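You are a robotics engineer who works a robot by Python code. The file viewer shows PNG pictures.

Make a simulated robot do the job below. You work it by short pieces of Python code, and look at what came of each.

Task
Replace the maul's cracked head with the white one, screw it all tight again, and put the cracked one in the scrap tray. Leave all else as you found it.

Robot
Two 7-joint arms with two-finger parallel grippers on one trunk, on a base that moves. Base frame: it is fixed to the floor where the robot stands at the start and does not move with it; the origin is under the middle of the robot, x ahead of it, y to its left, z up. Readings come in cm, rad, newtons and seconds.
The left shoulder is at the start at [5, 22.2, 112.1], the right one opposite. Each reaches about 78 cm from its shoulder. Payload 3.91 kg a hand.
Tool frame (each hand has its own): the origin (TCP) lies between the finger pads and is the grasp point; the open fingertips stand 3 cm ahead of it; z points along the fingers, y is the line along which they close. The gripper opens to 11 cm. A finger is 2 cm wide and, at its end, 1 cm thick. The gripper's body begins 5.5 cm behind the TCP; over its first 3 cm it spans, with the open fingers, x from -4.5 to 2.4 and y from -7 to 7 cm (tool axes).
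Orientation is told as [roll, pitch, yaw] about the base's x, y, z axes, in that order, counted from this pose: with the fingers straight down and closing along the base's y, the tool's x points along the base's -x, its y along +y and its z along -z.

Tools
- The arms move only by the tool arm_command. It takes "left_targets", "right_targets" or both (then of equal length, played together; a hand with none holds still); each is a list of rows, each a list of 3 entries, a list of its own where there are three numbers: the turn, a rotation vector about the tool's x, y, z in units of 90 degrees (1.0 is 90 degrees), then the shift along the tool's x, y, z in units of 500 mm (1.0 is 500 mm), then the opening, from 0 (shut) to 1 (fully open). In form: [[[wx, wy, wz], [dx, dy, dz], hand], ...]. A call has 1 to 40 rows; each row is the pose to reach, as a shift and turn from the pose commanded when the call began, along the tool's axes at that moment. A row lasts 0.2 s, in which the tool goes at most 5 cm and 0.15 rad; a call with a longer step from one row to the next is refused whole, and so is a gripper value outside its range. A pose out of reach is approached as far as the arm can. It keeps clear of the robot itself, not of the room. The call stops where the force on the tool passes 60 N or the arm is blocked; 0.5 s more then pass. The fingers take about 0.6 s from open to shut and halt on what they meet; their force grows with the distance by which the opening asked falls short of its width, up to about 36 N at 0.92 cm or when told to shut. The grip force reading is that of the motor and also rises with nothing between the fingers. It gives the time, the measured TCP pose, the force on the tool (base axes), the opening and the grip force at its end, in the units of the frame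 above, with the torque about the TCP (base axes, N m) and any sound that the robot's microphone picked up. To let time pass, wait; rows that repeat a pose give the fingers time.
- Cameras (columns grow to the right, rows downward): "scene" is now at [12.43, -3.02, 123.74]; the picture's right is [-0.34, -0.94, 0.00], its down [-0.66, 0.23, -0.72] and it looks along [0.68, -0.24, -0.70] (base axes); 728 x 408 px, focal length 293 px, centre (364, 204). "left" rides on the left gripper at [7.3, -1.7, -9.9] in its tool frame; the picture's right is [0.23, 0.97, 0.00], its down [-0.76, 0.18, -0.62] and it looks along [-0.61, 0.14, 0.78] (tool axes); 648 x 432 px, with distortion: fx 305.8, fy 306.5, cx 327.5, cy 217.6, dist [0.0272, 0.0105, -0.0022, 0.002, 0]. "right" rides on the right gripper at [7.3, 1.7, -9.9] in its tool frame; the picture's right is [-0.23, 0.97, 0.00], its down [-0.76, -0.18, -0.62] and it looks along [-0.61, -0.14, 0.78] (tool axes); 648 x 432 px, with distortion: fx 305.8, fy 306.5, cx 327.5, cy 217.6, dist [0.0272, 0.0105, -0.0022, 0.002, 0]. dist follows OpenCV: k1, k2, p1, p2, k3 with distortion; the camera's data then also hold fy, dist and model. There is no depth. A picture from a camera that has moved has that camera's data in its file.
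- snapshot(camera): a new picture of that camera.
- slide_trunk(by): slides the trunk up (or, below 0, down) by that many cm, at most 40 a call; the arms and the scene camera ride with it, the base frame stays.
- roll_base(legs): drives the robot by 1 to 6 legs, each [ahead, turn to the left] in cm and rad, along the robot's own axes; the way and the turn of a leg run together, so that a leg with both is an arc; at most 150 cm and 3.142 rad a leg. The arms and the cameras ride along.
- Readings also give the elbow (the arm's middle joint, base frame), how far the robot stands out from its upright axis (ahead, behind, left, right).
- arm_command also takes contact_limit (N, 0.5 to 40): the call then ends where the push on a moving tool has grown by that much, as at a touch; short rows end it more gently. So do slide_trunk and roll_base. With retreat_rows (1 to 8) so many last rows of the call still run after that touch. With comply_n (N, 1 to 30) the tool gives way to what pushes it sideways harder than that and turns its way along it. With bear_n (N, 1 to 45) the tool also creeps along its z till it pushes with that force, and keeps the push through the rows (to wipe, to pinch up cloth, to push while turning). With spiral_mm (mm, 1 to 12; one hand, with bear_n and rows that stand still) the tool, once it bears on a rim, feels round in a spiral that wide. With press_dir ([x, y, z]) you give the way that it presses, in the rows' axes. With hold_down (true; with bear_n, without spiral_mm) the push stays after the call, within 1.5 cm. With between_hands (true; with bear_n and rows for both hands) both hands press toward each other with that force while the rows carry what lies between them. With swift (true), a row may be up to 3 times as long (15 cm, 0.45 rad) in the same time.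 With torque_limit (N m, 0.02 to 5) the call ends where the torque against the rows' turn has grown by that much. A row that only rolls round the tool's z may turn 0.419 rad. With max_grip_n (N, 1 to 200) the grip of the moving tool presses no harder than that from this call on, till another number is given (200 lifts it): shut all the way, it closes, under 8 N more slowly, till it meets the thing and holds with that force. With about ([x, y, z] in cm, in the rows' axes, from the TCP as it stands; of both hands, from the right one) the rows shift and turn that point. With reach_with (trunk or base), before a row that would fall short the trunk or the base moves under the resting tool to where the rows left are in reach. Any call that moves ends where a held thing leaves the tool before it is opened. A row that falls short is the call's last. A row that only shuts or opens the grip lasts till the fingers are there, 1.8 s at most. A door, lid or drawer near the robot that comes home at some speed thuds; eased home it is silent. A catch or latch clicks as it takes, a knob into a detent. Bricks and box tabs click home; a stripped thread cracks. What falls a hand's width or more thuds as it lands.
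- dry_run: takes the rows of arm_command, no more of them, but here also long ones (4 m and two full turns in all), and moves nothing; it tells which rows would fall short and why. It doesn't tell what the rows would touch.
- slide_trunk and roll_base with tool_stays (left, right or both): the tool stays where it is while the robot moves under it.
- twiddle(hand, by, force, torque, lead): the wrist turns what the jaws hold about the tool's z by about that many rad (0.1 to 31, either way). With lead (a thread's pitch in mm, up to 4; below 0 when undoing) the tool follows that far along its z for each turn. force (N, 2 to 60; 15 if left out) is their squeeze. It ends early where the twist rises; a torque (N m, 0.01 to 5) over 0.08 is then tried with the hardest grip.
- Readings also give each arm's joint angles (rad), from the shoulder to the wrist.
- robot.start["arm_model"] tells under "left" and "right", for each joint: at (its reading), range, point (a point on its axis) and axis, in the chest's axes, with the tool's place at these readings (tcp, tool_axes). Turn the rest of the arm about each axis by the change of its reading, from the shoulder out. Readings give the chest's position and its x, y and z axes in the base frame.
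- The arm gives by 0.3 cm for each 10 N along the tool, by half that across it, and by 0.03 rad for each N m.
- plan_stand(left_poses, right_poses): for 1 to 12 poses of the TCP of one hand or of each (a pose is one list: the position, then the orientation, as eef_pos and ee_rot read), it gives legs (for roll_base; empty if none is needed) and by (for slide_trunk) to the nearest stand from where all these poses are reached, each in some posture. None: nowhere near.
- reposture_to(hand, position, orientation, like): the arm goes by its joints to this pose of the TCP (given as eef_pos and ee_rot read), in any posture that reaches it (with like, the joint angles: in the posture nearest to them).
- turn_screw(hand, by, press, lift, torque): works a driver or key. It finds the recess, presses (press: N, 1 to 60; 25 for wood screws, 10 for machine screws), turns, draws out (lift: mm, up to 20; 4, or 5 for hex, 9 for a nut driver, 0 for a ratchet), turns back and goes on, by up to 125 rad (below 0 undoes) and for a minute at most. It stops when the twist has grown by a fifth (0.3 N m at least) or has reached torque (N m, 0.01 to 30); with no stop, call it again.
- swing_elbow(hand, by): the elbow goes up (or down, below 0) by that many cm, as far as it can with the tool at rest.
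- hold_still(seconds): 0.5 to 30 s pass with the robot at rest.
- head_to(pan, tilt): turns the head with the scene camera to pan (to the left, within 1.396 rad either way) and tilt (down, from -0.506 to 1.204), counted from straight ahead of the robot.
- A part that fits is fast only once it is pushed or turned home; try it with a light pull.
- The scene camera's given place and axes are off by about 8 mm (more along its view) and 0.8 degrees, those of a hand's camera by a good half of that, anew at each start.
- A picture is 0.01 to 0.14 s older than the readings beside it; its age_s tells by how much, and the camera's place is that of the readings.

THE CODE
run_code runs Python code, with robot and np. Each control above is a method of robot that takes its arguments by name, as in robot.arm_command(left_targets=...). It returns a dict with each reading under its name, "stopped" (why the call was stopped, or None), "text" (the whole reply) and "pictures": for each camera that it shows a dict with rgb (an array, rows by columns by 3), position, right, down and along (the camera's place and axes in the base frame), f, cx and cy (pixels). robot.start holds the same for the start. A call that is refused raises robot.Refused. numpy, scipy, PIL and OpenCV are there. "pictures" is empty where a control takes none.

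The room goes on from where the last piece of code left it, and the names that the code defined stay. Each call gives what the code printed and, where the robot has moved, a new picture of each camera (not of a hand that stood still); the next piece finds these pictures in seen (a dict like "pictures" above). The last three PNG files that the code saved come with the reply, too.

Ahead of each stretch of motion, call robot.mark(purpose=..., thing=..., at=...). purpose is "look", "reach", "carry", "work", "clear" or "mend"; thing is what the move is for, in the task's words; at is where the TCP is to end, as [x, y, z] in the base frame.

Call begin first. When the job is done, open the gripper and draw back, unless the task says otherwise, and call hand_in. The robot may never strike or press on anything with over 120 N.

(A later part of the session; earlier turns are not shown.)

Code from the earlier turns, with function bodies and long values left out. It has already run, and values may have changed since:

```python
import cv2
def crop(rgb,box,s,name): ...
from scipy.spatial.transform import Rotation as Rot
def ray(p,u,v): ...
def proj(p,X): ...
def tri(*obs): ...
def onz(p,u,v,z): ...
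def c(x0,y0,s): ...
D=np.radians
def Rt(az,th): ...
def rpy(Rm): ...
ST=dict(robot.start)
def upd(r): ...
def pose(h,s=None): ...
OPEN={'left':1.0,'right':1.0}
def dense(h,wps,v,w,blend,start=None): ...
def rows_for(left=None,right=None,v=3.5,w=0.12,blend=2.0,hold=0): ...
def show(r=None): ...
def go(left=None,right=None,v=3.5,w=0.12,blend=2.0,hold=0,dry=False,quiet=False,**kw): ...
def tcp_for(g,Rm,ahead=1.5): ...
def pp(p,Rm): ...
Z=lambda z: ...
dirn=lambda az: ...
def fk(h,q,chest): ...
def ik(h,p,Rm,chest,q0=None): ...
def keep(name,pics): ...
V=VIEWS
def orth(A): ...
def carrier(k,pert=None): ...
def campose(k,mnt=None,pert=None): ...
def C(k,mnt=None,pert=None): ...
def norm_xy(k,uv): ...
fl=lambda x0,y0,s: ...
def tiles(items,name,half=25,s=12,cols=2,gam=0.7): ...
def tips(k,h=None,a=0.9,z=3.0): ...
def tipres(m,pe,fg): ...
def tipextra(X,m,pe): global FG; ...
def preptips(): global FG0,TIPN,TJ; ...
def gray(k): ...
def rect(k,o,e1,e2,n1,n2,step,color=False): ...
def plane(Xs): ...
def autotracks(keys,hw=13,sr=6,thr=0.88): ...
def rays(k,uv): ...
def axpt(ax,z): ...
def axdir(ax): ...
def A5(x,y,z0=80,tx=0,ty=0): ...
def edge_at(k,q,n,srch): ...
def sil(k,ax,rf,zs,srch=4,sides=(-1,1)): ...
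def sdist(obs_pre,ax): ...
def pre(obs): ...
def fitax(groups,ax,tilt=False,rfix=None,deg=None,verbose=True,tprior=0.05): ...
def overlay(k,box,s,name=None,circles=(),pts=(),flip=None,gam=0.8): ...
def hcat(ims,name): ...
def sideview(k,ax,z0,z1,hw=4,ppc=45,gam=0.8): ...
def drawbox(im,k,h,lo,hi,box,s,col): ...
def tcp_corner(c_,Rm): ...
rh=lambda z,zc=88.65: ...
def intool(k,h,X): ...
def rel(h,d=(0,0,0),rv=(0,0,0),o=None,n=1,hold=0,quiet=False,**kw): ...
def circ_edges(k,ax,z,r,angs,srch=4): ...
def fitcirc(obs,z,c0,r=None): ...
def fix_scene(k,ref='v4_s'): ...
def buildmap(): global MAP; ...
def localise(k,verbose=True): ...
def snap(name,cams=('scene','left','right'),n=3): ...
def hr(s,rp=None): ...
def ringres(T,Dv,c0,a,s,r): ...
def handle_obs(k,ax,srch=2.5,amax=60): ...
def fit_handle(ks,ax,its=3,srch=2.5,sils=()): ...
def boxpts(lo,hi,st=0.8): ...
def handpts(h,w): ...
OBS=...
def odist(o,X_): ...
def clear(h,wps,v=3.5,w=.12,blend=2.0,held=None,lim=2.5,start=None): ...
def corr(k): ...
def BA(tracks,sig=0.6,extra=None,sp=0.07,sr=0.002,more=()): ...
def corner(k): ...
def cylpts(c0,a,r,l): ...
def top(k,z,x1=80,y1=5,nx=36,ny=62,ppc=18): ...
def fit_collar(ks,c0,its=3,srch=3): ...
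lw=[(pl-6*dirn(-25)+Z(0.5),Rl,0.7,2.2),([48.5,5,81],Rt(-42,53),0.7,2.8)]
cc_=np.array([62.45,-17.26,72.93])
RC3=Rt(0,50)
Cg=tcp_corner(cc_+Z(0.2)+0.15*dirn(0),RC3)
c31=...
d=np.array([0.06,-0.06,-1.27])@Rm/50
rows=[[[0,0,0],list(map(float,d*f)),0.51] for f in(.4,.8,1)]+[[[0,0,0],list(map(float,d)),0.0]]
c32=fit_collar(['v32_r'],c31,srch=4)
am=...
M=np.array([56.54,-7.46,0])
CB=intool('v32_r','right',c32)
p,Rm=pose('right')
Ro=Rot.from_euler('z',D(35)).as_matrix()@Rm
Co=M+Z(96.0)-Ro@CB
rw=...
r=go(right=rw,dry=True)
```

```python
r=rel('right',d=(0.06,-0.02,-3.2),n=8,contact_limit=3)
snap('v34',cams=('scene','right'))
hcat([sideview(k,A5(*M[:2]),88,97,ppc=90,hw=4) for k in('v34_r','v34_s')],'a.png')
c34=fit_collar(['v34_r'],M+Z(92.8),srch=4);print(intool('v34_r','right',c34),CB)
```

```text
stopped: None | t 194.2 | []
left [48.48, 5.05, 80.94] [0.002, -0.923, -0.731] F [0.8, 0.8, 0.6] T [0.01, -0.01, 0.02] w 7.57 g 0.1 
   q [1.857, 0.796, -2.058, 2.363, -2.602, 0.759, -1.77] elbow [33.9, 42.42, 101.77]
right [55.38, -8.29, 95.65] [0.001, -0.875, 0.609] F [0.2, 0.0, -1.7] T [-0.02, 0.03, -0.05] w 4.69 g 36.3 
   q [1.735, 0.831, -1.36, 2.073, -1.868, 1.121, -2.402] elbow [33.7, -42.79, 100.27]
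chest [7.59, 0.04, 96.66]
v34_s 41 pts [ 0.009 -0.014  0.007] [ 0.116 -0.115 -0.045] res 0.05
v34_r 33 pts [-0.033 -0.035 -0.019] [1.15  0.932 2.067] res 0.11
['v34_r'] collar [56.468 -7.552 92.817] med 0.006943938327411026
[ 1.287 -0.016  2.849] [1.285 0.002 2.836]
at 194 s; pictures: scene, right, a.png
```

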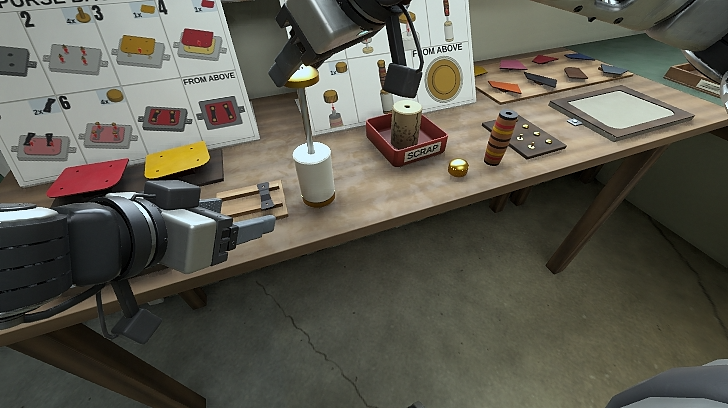

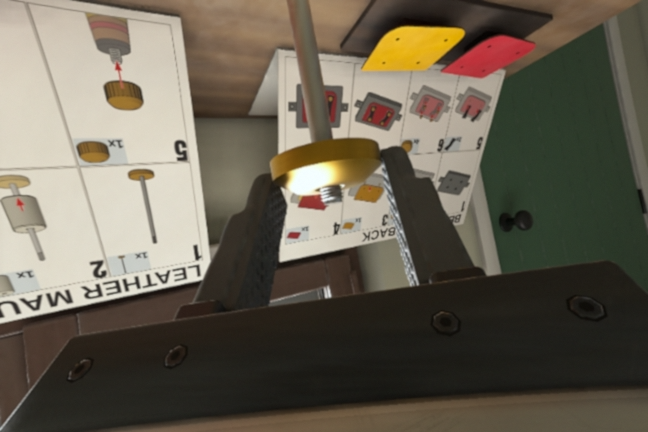

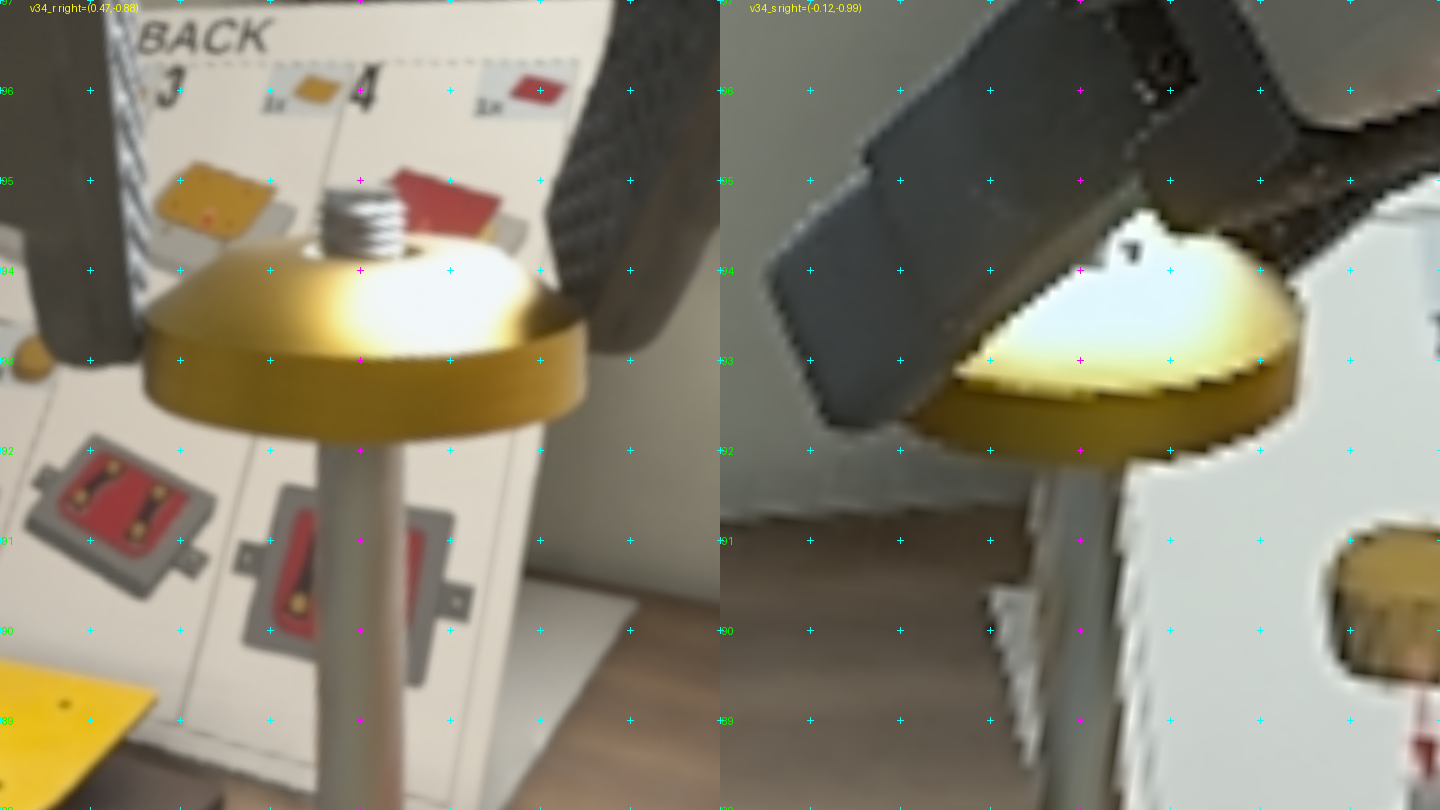

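```python
p,Rm=pose('right')
go(right=[(p+[-0.03,0.04,-9.8],Rm,0)],v=1.3,quiet=True)
r=rel('right',d=(0,0,-1.5),n=8,contact_limit=3)
snap('v35')
c35=fit_collar(['v35_r'],M+Z(82.1),srch=4)
hcat([sideview(k,A5(*M[:2]),78,87,ppc=90,hw=4) for k in('v35_r','v35_l')],'a.png')
```

```text
stopped: stopped in row 7 (right hand): the force on the tool changed by as much as was asked; the commanded pose now lies on the row's line, as far along as the tool got | t 198.5 | []
left [48.46, 5.05, 80.93] [0.002, -0.923, -0.731] F [0.2, -0.1, 0.3] T [0.0, 0.03, -0.01] w 7.57 g 0.1 
   q [1.862, 0.796, -2.056, 2.365, -2.595, 0.757, -1.772] elbow [33.9, 42.42, 101.77]
right [55.46, -8.22, 85.02] [0.002, -0.876, 0.61] F [0.9, -0.3, 0.4] T [-0.04, -0.04, -0.01] w 4.69 g 36.1 
   q [1.527, 0.867, -1.499, 2.15, -2.194, 0.963, -2.285] elbow [33.14, -43.37, 95.78]
chest [7.53, -0.05, 96.49]
v35_s 38 pts [0.054 0.053 0.017] [ 0.308 -0.09   0.164] res 0.06
v35_l 12 pts [-0.001 -0.015 -0.013] [ 0.042  0.256 -0.076] res 0.09
v35_r 18 pts [-0.047 -0.079 -0.049] [-0.034 -0.078  0.677] res 0.16
['v35_r'] collar [56.426 -7.558 82.171] med 0.026261279038403085
at 199 s; pictures: scene, right, a.png
```

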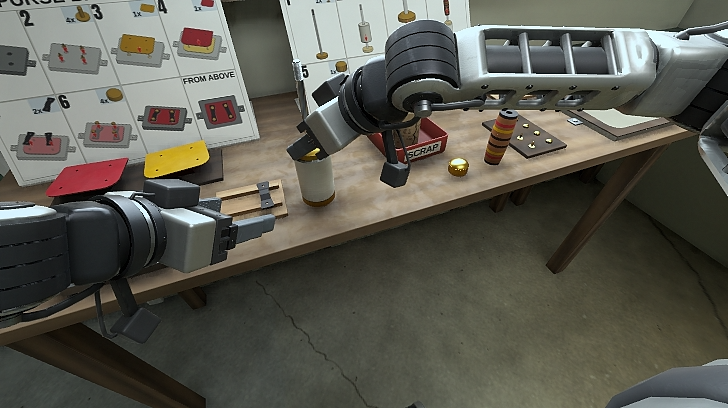

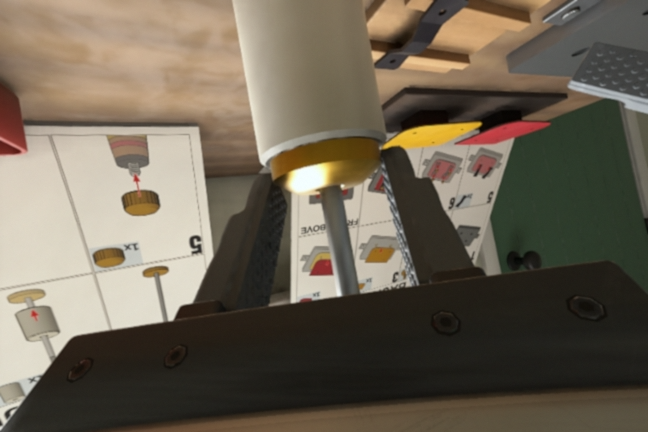

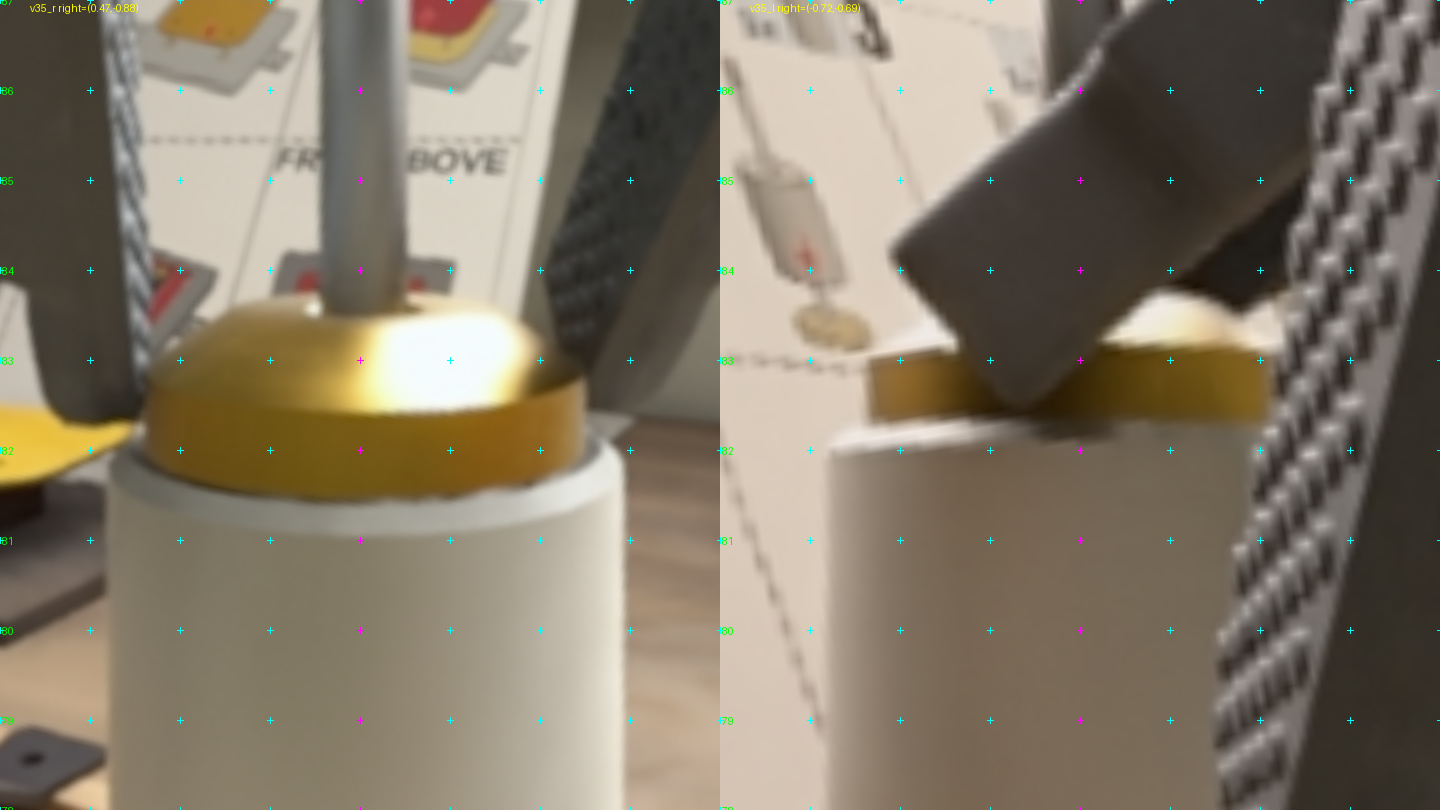

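```python
from scipy.spatial import cKDTree
def handhand(lw,rw,**kw):
    rr=rows_for(lw,rw,**kw);m=99
    for a,b in zip(rr['left_targets'],rr['right_targets']):
        Ps=[]
        for h,x in(('left',a),('right',b)):
            p,Rm=pose(h);Q=Rm@Rot.from_rotvec(np.array(x[0])*np.pi/2).as_matrix();Ps.append(np.vstack(list(handpts(h,max(x[2]*11,3.4)).values()))@Q.T+p+Rm@np.array(x[1])*50)
        m=min(m,cKDTree(Ps[0]).query(Ps[1])[0].min())
    print('hand-hand',round(m,1));return m
OBS['head']=('c',*M[:2],2.8,82.15);OBS['col']=('c',*M[:2],2.4,83.2)
p,Rm=pose('right');HP=np.array([54.38,-41.05,0]);RH=Rt(-20,0)
rw=[(p-4.5*dirn(35)+Z(1.5),Rm,0.6,2),([50,-22,89],Rt(18,35),0.56),(HP+[-1,3,89.5],Rt(-17,3),0.52),(HP+Z(88),RH,0.5,2)]
RL=Rt(-38,53);Lg=tcp_corner(M+Z(73.3)+0.2*dirn(-38),RL);pl,Rl=pose('left')
lw=[(pl+[-.3,-.5,0],Rl,0.7,0.25),(Lg-7*dirn(-38)+Z(4.5),RL,0.72,2),(Lg-2*dirn(-38)+Z(3),RL,0.7,2),(Lg,RL,0.66,1.5)]
OPEN['right']=0.58;clear('left',lw);clear('right',rw);m=handhand(lw,rw);r=go(left=lw,right=rw,dry=True);OPEN['right']=0.
print(tri((C('v35_s'),508,113),(C('v29_s'),508,113),(C('v16_r'),331,266)))
if 'every row' in r['text'] and m>2:
    robot.mark(purpose='clear',thing="maul's brass collar",at=list(map(float,rw[0][0])))
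    rel('right',o=0.58,quiet=True)
    robot.mark(purpose='reach',thing="maul's handle",at=list(HP+Z(80.5)))
    go(left=lw,right=rw)
    snap('v36')
    al=A5(*M[:2])
    for it in range(2):
        g=sil('v36_l',al,2.8,np.r_[73.2:73.9:.15,77:79.3:.2],6);al,_=fitax([g],al,rfix=[2.8])
    print('corner',corner('v36_l'),(corner('v36_l')-axpt(al,73))@np.c_[dirn(-38),dirn(52)])
    hcat([sideview('v36_l',al,70,80,hw=6,ppc=60),overlay('v36_r',(280,40,390,200),5)],'a.png')
```

```text
left clearances {('finger', 'head'): 0.9, ('finger', 'table'): 0.3, ('finger', 'board'): 0.7, ('finger', 'strap'): 1.4, ('finger', 'col'): 1.3, ('body', 'head'): 1.5, ('body', 'strap'): 2.0, ('body', 'col'): 1.4}
right clearances {('finger', 'head'): 0.5, ('finger', 'handle'): 2.0, ('finger', 'col'): 0.9}
hand-hand 7.5
17 rows every row is in reach
(array([ 54.49 , -41.078,  82.825]), [0.04, 0.02, 0.02])
stopped: None | t 203.0 | []
left [55.25, -6.33, 75.91] [0.002, -0.92, -0.671] F [1.2, -0.6, 0.4] T [-0.01, 0.02, 0.01] w 7.28 g 0.0 
   q [1.656, 0.312, -1.972, 1.894, -2.639, 0.82, -1.642] elbow [41.29, 29.68, 98.23]
right [54.23, -41.12, 88.1] [-0.002, -0.001, -0.354] F [-1.3, 0.2, 0.5] T [0.0, 0.0, 0.01] w 5.52 g 0.0 
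   q [1.754, 1.11, -1.475, 1.424, -1.529, 1.84, -2.464] elbow [27.18, -48.22, 99.33]
chest [7.63, -0.0, 96.5]
v36_s 51 pts [-0.037  0.021 -0.069] [ 0.272  0.104 -0.046] res 0.04
v36_l few points 2
v36_r 7 pts [ 0.105 -0.152 -0.029] [-1.085  0.273  0.481] res 0.16
axis [56.6107, -7.3197, 0.0, 0.0, 80.0] r [array([2.833])] [np.float64(76.75)]
   [((0, 'v36_l', -1), 17, -0.002), ((0, 'v36_l', 1), 17, 0.002)]
axis [56.6101, -7.3198, 0.0, 0.0, 80.0] r [array([2.798])] [np.float64(76.75)]
   [((0, 'v36_l', -1), 17, -0.001), ((0, 'v36_l', 1), 17, 0.001)]
corner [56.63  -7.418 73.315] [ 0.076 -0.065]
at 203 s; pictures: scene, right, left, a.png
```

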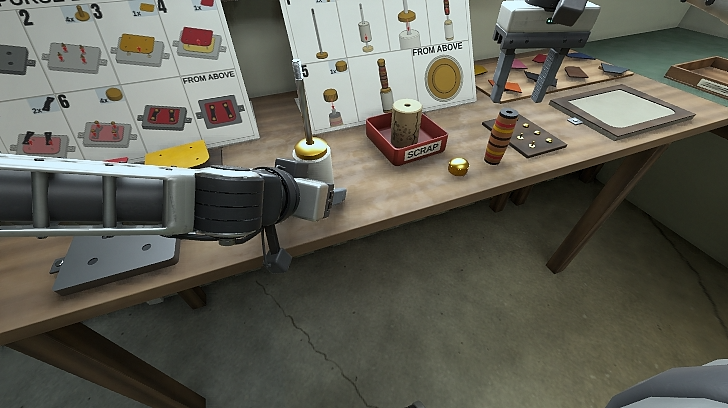

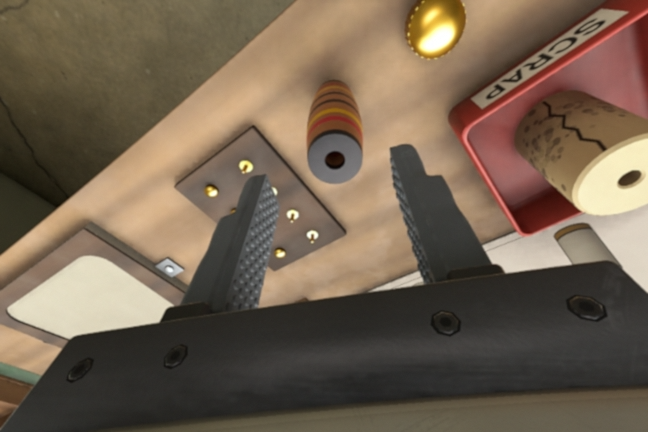

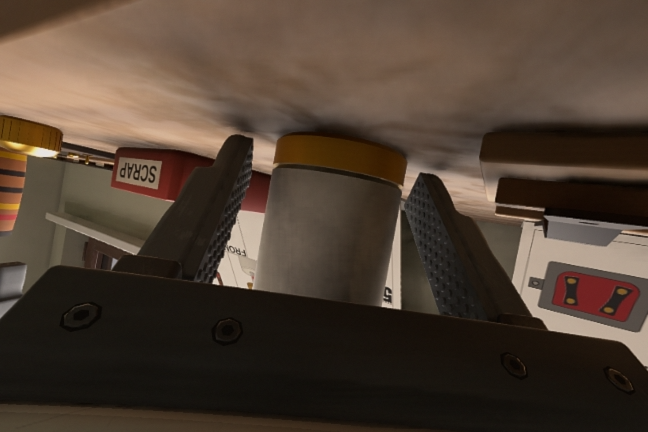

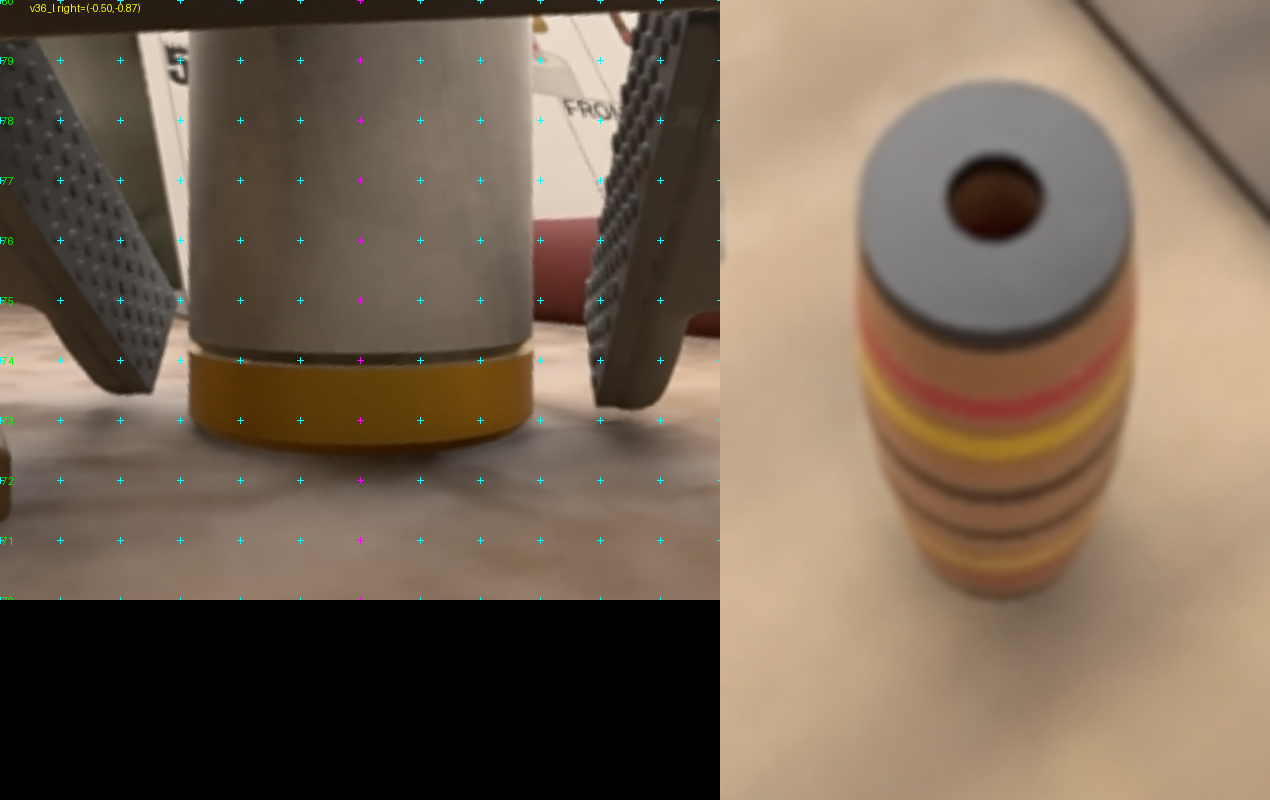

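```python
robot.mark(purpose='reach',thing="maul's foot and white head",at=list(map(float,Lg)))
rel('left',d=0.06*dirn(52)+0.08*dirn(-38),o=0.0,quiet=True)
t,Rm=carrier('v36_r');hx=onz(C('v36_r'),334.5,160.1,83.0);d=np.r_[hx[:2],80.45]-t;print(hx,d)
p,Rm=pose('right')
robot.mark(purpose='reach',thing="maul's handle",at=list(map(float,p+d)))
go(right=[(p+d,Rm,0.42)],v=2.2)
snap('v37')
def hole_px(k,u,v,r=24):
    a=np.asarray(V[k]['rgb'],float)[v-r:v+r,u-r:u+r];b=cv2.resize(a[...,2],None,fx=4,fy=4,interpolation=cv2.INTER_CUBIC)
    thr=(np.median(b)+b.min())/2;n,lab,stt,cen=cv2.connectedComponentsWithStats((b<thr).astype(np.uint8));i=lab[4*r,4*r]
    return (cen[i]+.5)/4-.5+[u-r,v-r],stt[i,2:4]/4
print(hole_px('v15_r',331,266),hole_px('v16_r',331,266),hole_px('v37_r',331,266))
```

```text
[ 54.532 -41.168  83.   ] [ 0.196  0.103 -7.621]
stopped: None | t 205.6 | []
left [55.18, -6.39, 75.85] [0.003, -0.92, -0.671] F [-2.8, 1.0, 0.1] T [0.01, -0.01, -0.04] w 5.54 g 35.7 
   q [1.655, 0.312, -1.972, 1.89, -2.637, 0.819, -1.644] elbow [41.29, 29.63, 98.26]
right [54.3, -40.99, 80.38] [-0.004, -0.001, -0.356] F [-0.6, -0.4, 0.2] T [0.02, -0.01, 0.01] w 4.53 g 0.1 
   q [1.637, 1.148, -1.564, 1.485, -1.553, 1.642, -2.449] elbow [26.85, -48.79, 97.44]
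chest [7.43, 0.08, 96.5]
v37_s 43 pts [ 0.136 -0.047 -0.006] [ 0.175 -0.013 -0.086] res 0.04
v37_l few points 1
v37_r few points 3
(array([331.193, 266.2  ]), array([31. , 21.5])) (array([331.273, 266.23 ]), array([31.  , 21.25])) (array([332.214, 266.713]), array([31.  , 21.25]))
at 206 s; pictures: scene, right, left
```

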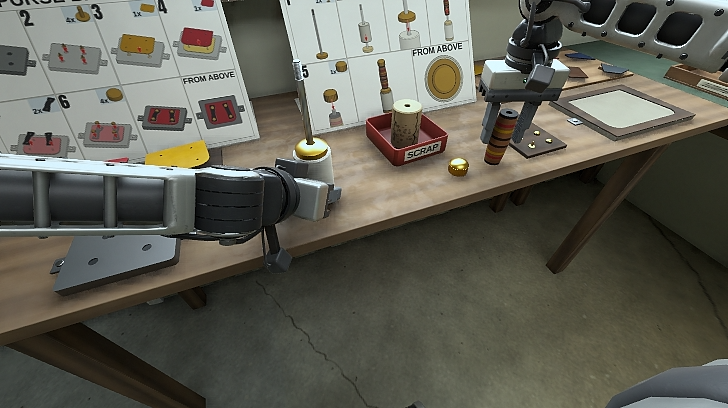

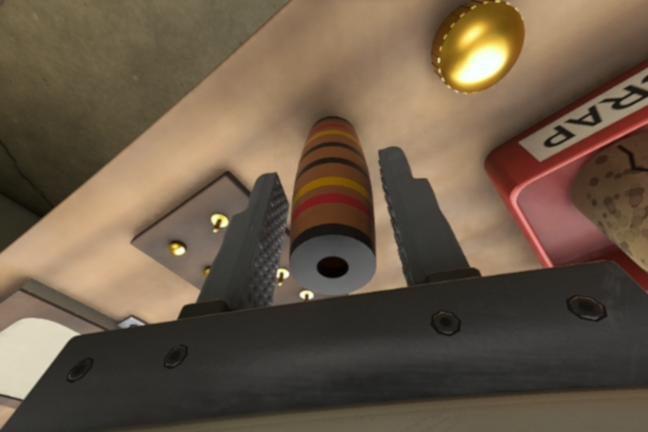

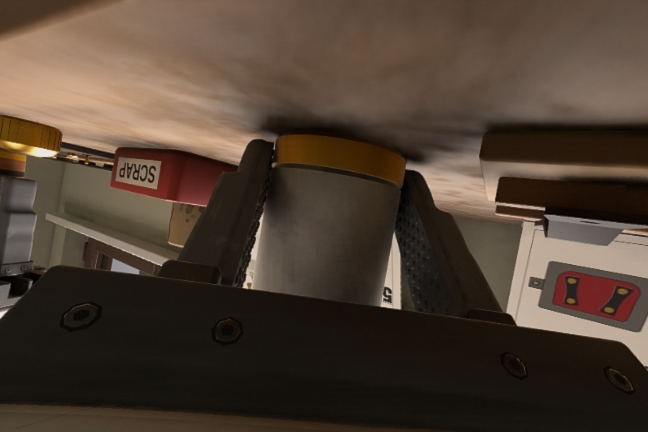

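```python
rel('right',o=0.0,quiet=True);print(ST['right_width'])
p,Rm=pose('right');Ro=Rot.from_euler('z',D(-62)).as_matrix()@Rm
Ho=M+Z(103.35)
rw=[(p+Z(7),Rm,0,2.2),([55,-30,101],Rot.from_euler('z',D(-30)).as_matrix()@Rm,0),(Ho+[0,-8,0.8],Ro,0,3),(Ho,Ro,0,2)]
del OBS['handle'];clear('right',rw,held=cylpts(np.array([0,0,7.45]),[0,0,-1],1.7,10));r=go(right=rw,dry=True)
if 'every row' in r['text']:
    robot.mark(purpose='carry',thing="maul's handle (onto the rod)",at=list(M+Z(91)))
    go(right=rw)
    snap('v38',n=5)
    hcat([sideview('v38_s',A5(*M[:2]),88,101,ppc=75,hw=3),sideview('v38_r',A5(*M[:2]),82,104,ppc=45,hw=3),overlay('v38_r',(290,50,375,200),6)],'a.png')
```

```text
3.33
right clearances {('held', 'rod'): 0.9, ('held', 'table'): -0.0}
20 rows every row is in reach
stopped: None | t 211.0 | []
left [55.4, -6.48, 75.84] [0.002, -0.92, -0.67] F [-1.0, -1.2, 0.2] T [0.0, 0.0, 0.01] w 5.54 g 36.1 
   q [1.655, 0.311, -1.972, 1.888, -2.637, 0.819, -1.644] elbow [41.29, 29.63, 98.26]
right [56.59, -7.48, 103.47] [-0.003, -0.002, -1.433] F [-0.4, 0.1, -1.0] T [-0.02, -0.01, -0.02] w 3.33 g 36.2 
   q [2.234, 0.195, -1.833, 1.009, -0.958, 1.822, -0.904] elbow [36.04, -26.02, 114.49]
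chest [7.45, 0.06, 96.5]
v38_s 52 pts [ 0.13  -0.042 -0.012] [ 0.163 -0.124 -0.039] res 0.05
v38_l few points 1
v38_r 4 pts [-0.006 -0.022  0.019] [-0.064 -0.296 -1.152] res 0.09
at 211 s; pictures: scene, right, a.png
```

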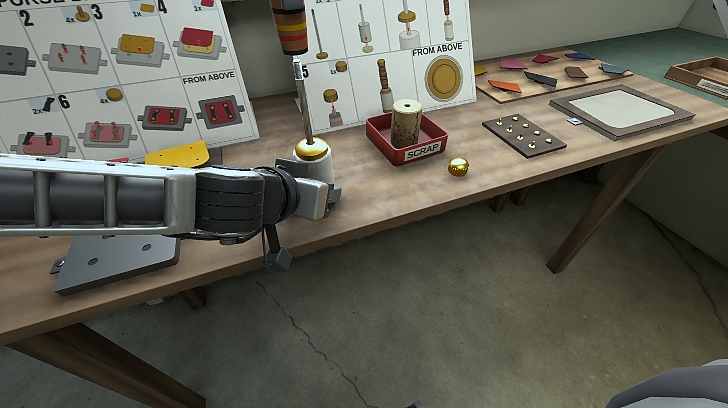

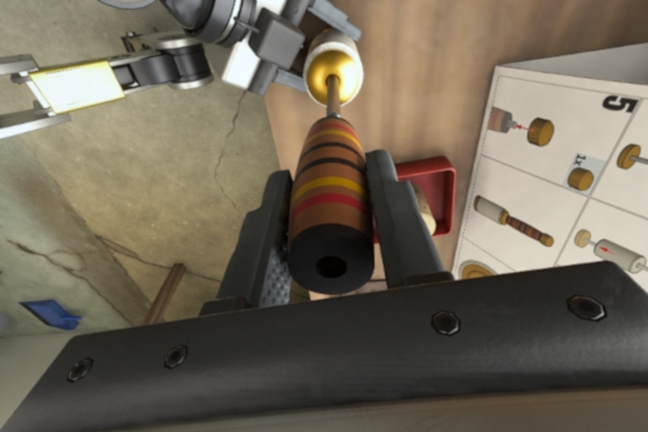

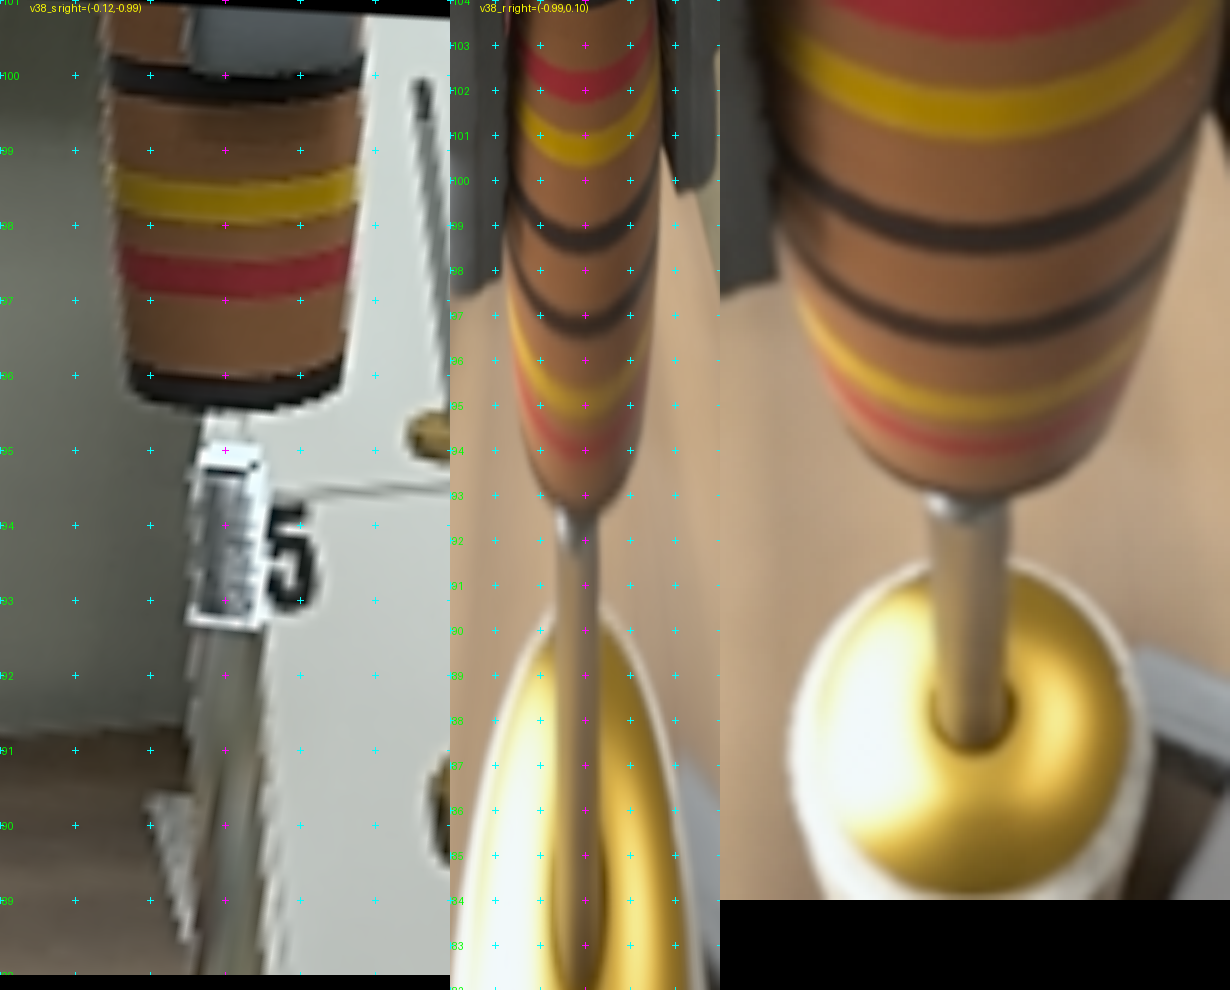

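```python
def lat(k,ax,rf,zs,srch):
    g=sil(k,ax,rf,zs,srch);s_=sdist(pre(g),ax);d={}
    for o,x in zip(g,s_): d.setdefault(round(o[2],3),{})[o[1]]=x
    a=np.array([[z,(v[1]-v[-1])/2,(v[1]+v[-1])/2] for z,v in d.items() if len(v)==2])
    return np.median(a[:,1]),np.std(a[:,1]),np.median(a[:,2])
def rightdir(k):
    v=M-campose(k)[0];v[2]=0;v/=np.linalg.norm(v);return np.array([v[1],-v[0]])
a0=A5(56.62,-7.54);hf=lambda z:hr(z-101.05)
hs=lat('v38_s',a0,hf,np.arange(96.3,98,.1),2);rs=lat('v38_s',a0,.476,np.arange(85,92,.2),1.5)
hrr=lat('v38_r',a0,hf,np.arange(96.8,99,.1),3);rr_=lat('v38_r',a0,.476,np.arange(86,92,.2),2.5)
print(hs,rs,hrr,rr_,sep='\n')
A=np.array([rightdir('v38_s'),rightdir('v38_r')]);d=np.linalg.solve(A,[rs[0]-hs[0],rr_[0]-hrr[0]]);print(d)
if np.linalg.norm(d-[.07,.08])<0.06:
    r=rel('right',d=(d[0]*1.3,d[1]*1.3,-0.6),n=2,quiet=True)
    snap('v39',cams=('scene','right'))
    hf=lambda z:hr(z-100.45)
    hs=lat('v39_s',a0,hf,np.arange(95.7,97.4,.1),2);rs=lat('v39_s',a0,.476,np.arange(85,92,.2),1.5)
    hrr=lat('v39_r',a0,hf,np.arange(96.2,98.4,.1),3);rr_=lat('v39_r',a0,.476,np.arange(86,91.4,.2),2.5)
    d=np.linalg.solve(A,[rs[0]-hs[0],rr_[0]-hrr[0]]);print(d)
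    if np.linalg.norm(d)<0.09:
        r=rel('right',d=(d[0],d[1],-3),n=8,contact_limit=3)
        snap('v40',cams=('scene','right'))
        hcat([sideview('v40_s',A5(*M[:2]),86,99,ppc=75,hw=3)],'a.png')
```

```text
(np.float64(0.07277967022011256), np.float64(0.008792613737526182), np.float64(1.5265060517154914))
(np.float64(-0.02686228476708763), np.float64(0.028061313174005165), np.float64(0.4826059153723856))
(np.float64(0.0563237123527498), np.float64(0.0411438939515166), np.float64(1.5643483208507316))
(np.float64(-0.08094176663658986), np.float64(0.029692612493968734), np.float64(0.48680373243689123))
[0.146 0.082]
at 211 s; pictures: none, as the robot has not moved
```

```python
h38,rg=fit_handle(['v38_r','v38_s'],A5(56.6,-7.56,101.05),sils=[('v38_s',-4.7,-1)])
print('bottom',axpt(h38,h38[4]-5.08));t,Rm=carrier('v38_r');print('tool axis at bottom',t+7.45*Rm[:,2])
g=sil('v38_r',a0,.476,np.arange(84,92.4,.2),3)+sil('v38_s',a0,.476,np.arange(85,92,.2),1.5);ar,_=fitax([g],A5(56.68,-7.5,90),rfix=[.48],tilt=True,tprior=0.003);print(axpt(ar,95))
g2=sil('v38_r',a0,hf,np.arange(96.8,99,.1),3)
hcat([sideview('v38_r',a0,89,100,ppc=100,hw=2.5,gam=1.2),overlay('v38_r',(295,80,370,180),10,pts=g+g2,gam=1.2)],'a.png')
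```

```text
['v38_r', 'v38_s'] handle [56.5817, -7.5641, 0.0074, 0.0117, 100.9585] n 259 med 0.018 [-0.04, -0.03, 0.0, -0.0, -0.01, 0.03, 0.03, 0.0, -0.0, 0.0, -0.01, -0.03, 0.01, 0.04]
bottom [56.544 -7.624 95.878]
tool axis at bottom [56.566 -7.52  96.039]
axis [56.7074, -7.5175, 0.0007, 0.0037, 90.0] r [array([0.488])] [np.float64(88.29)]
   [((0, 'v38_r', -1), 43, 0.008), ((0, 'v38_r', 1), 43, 0.009), ((0, 'v38_s', -1), 34, 0.004), ((0, 'v38_s', 1), 35, 0.004)]
[56.711 -7.499 95.   ]
at 211 s; pictures: a.png
```

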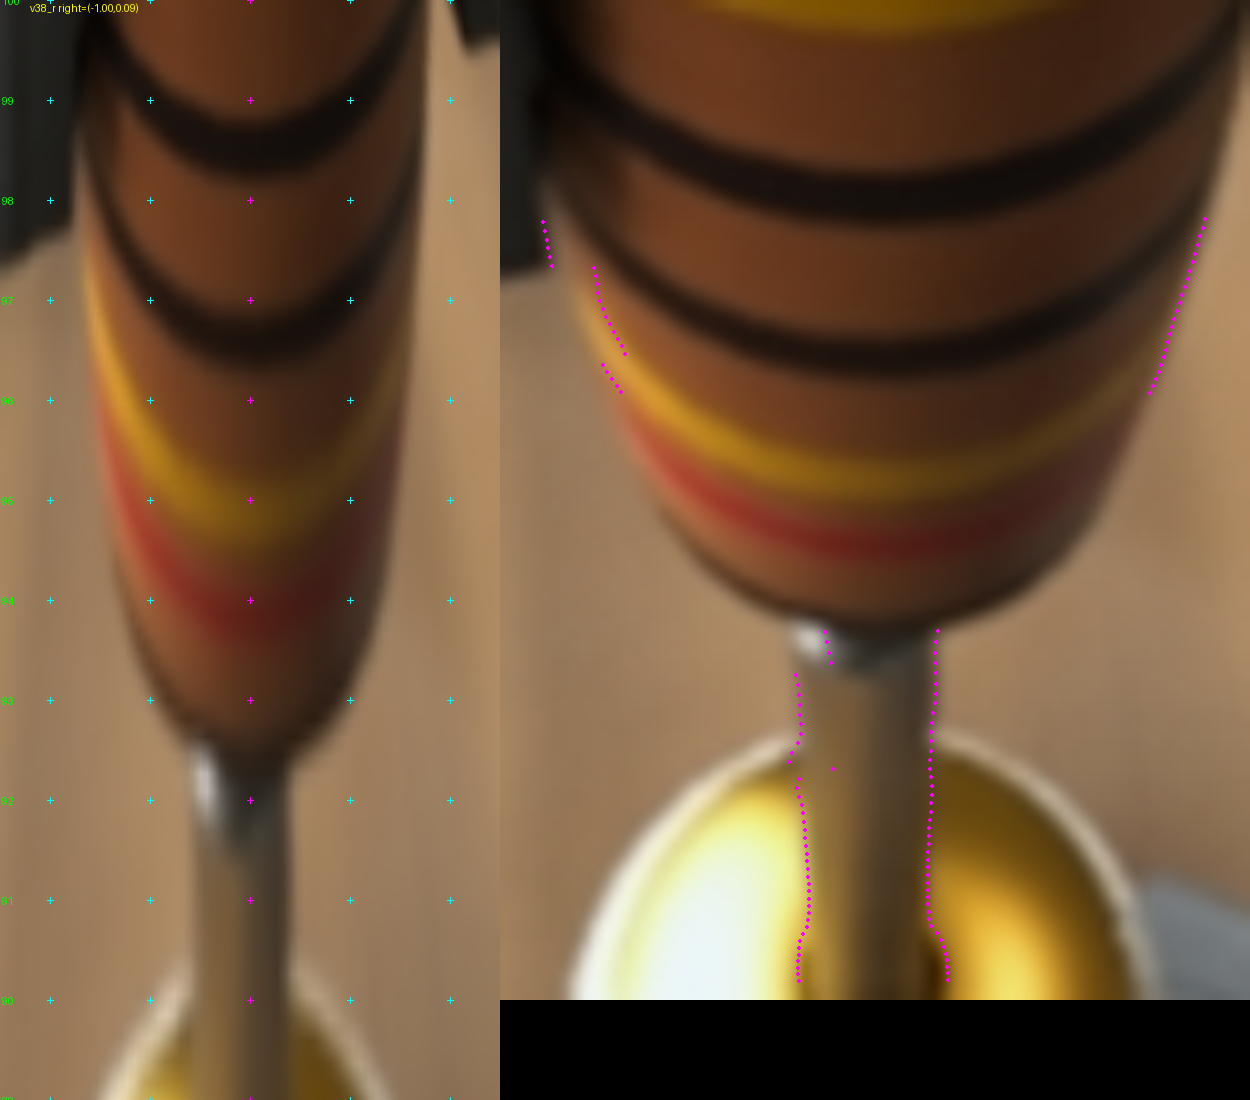

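```python
def rowsb(h,ds,o=None,rv=(0,0,0)):
    Rm=pose(h)[1];o=OPEN[h] if o is None else o
    return [[list(map(float,np.array(rv,float)@Rm/(np.pi/2))),list(map(float,np.array(d,float)@Rm/50)),float(o)] for d in ds]
r=upd(robot.arm_command(right_targets=rowsb('right',[(0.09,0.09,-0.15-0.4*i) for i in range(9)]),contact_limit=3));show(r)
snap('v40',cams=('scene','right'))
hcat([sideview('v40_s',a0,86,99,ppc=75,hw=3),sideview('v40_r',a0,84,97,ppc=75,hw=3)],'a.png')
```

```text
stopped: None | t 213.3 | []
left [55.4, -6.48, 75.84] [0.004, -0.92, -0.67] F [-0.6, -0.6, 0.8] T [-0.03, -0.01, 0.04] w 5.54 g 35.8 
   q [1.655, 0.311, -1.972, 1.888, -2.637, 0.819, -1.644] elbow [41.29, 29.63, 98.26]
right [56.56, -7.46, 100.04] [-0.003, -0.004, -1.433] F [0.7, 0.2, -0.1] T [-0.01, 0.0, -0.02] w 3.33 g 35.8 
   q [2.192, 0.239, -1.843, 1.124, -0.983, 1.742, -0.859] elbow [36.64, -27.36, 113.25]
chest [7.45, 0.07, 96.5]
v40_s 53 pts [ 0.131 -0.04  -0.007] [ 0.164 -0.079 -0.071] res 0.05
v40_r few points 2
at 213 s; pictures: scene, right, a.png
```

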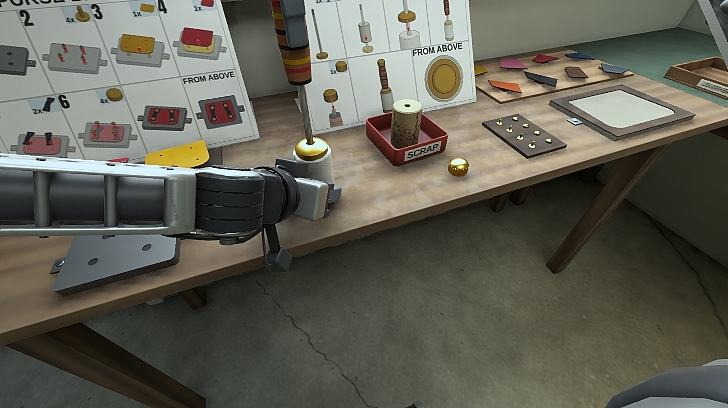

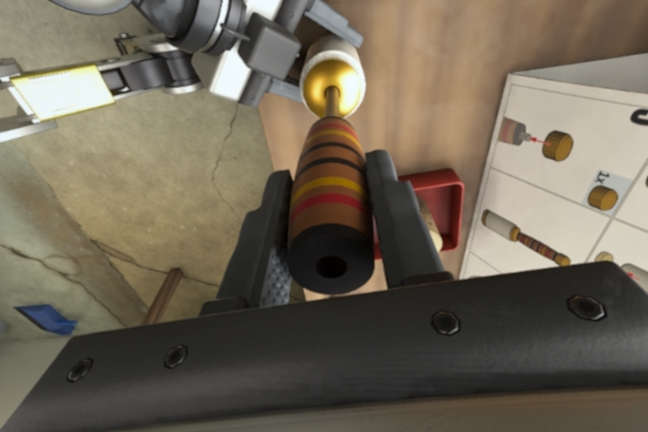

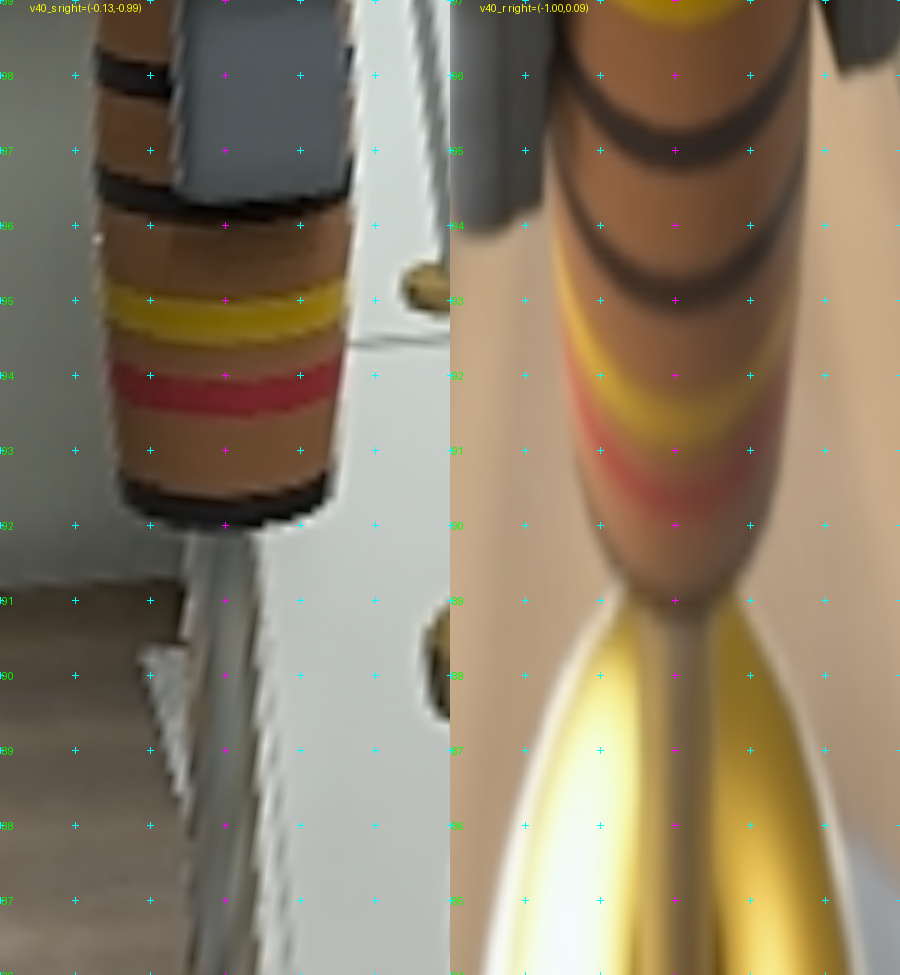

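```python
p,Rm=pose('right')
go(right=[(p+[0.02,0.02,-8.1],Rm,0)],v=1.3,quiet=True);print(ST['right_ft_force'])
r=rel('right',d=(0,0,-1.5),n=8,contact_limit=4)
snap('v41')
hcat([sideview('v41_s',a0,78,97,ppc=50,hw=3),sideview('v14_s',A5(56.5,-7.4),78,97,ppc=50,hw=3),overlay('v41_r',(270,70,400,300),4)],'a.png')
print(tri((C('v41_s'),458.5,163),(C('v37_r'),479,57),(C('v36_r'),436.5,30)))
```

```text
[0.1, -0.7, -1.2]
stopped: stopped in row 8 (right hand): the force on the tool changed by as much as was asked; the commanded pose now lies on the row's line, as far along as the tool got | t 217.4 | []
left [55.4, -6.48, 75.84] [0.002, -0.92, -0.67] F [-0.3, 0.0, 0.5] T [0.01, 0.02, 0.02] w 5.54 g 36.1 
   q [1.655, 0.311, -1.972, 1.888, -2.639, 0.819, -1.644] elbow [41.29, 29.63, 98.26]
right [56.66, -7.29, 91.12] [-0.003, -0.004, -1.433] F [0.7, 0.4, 0.3] T [0.01, 0.02, -0.01] w 3.33 g 36.2 
   q [2.087, 0.305, -1.913, 1.333, -1.054, 1.538, -0.777] elbow [38.22, -29.32, 110.3]
chest [7.44, 0.07, 96.5]
v41_s 50 pts [ 0.152 -0.04  -0.009] [ 0.159 -0.073 -0.139] res 0.04
v41_l few points 1
v41_r few points 1
(array([ 54.141, -33.172,  74.653]), [0.02, 0.08, 0.08])
at 217 s; pictures: scene, right, a.png
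```

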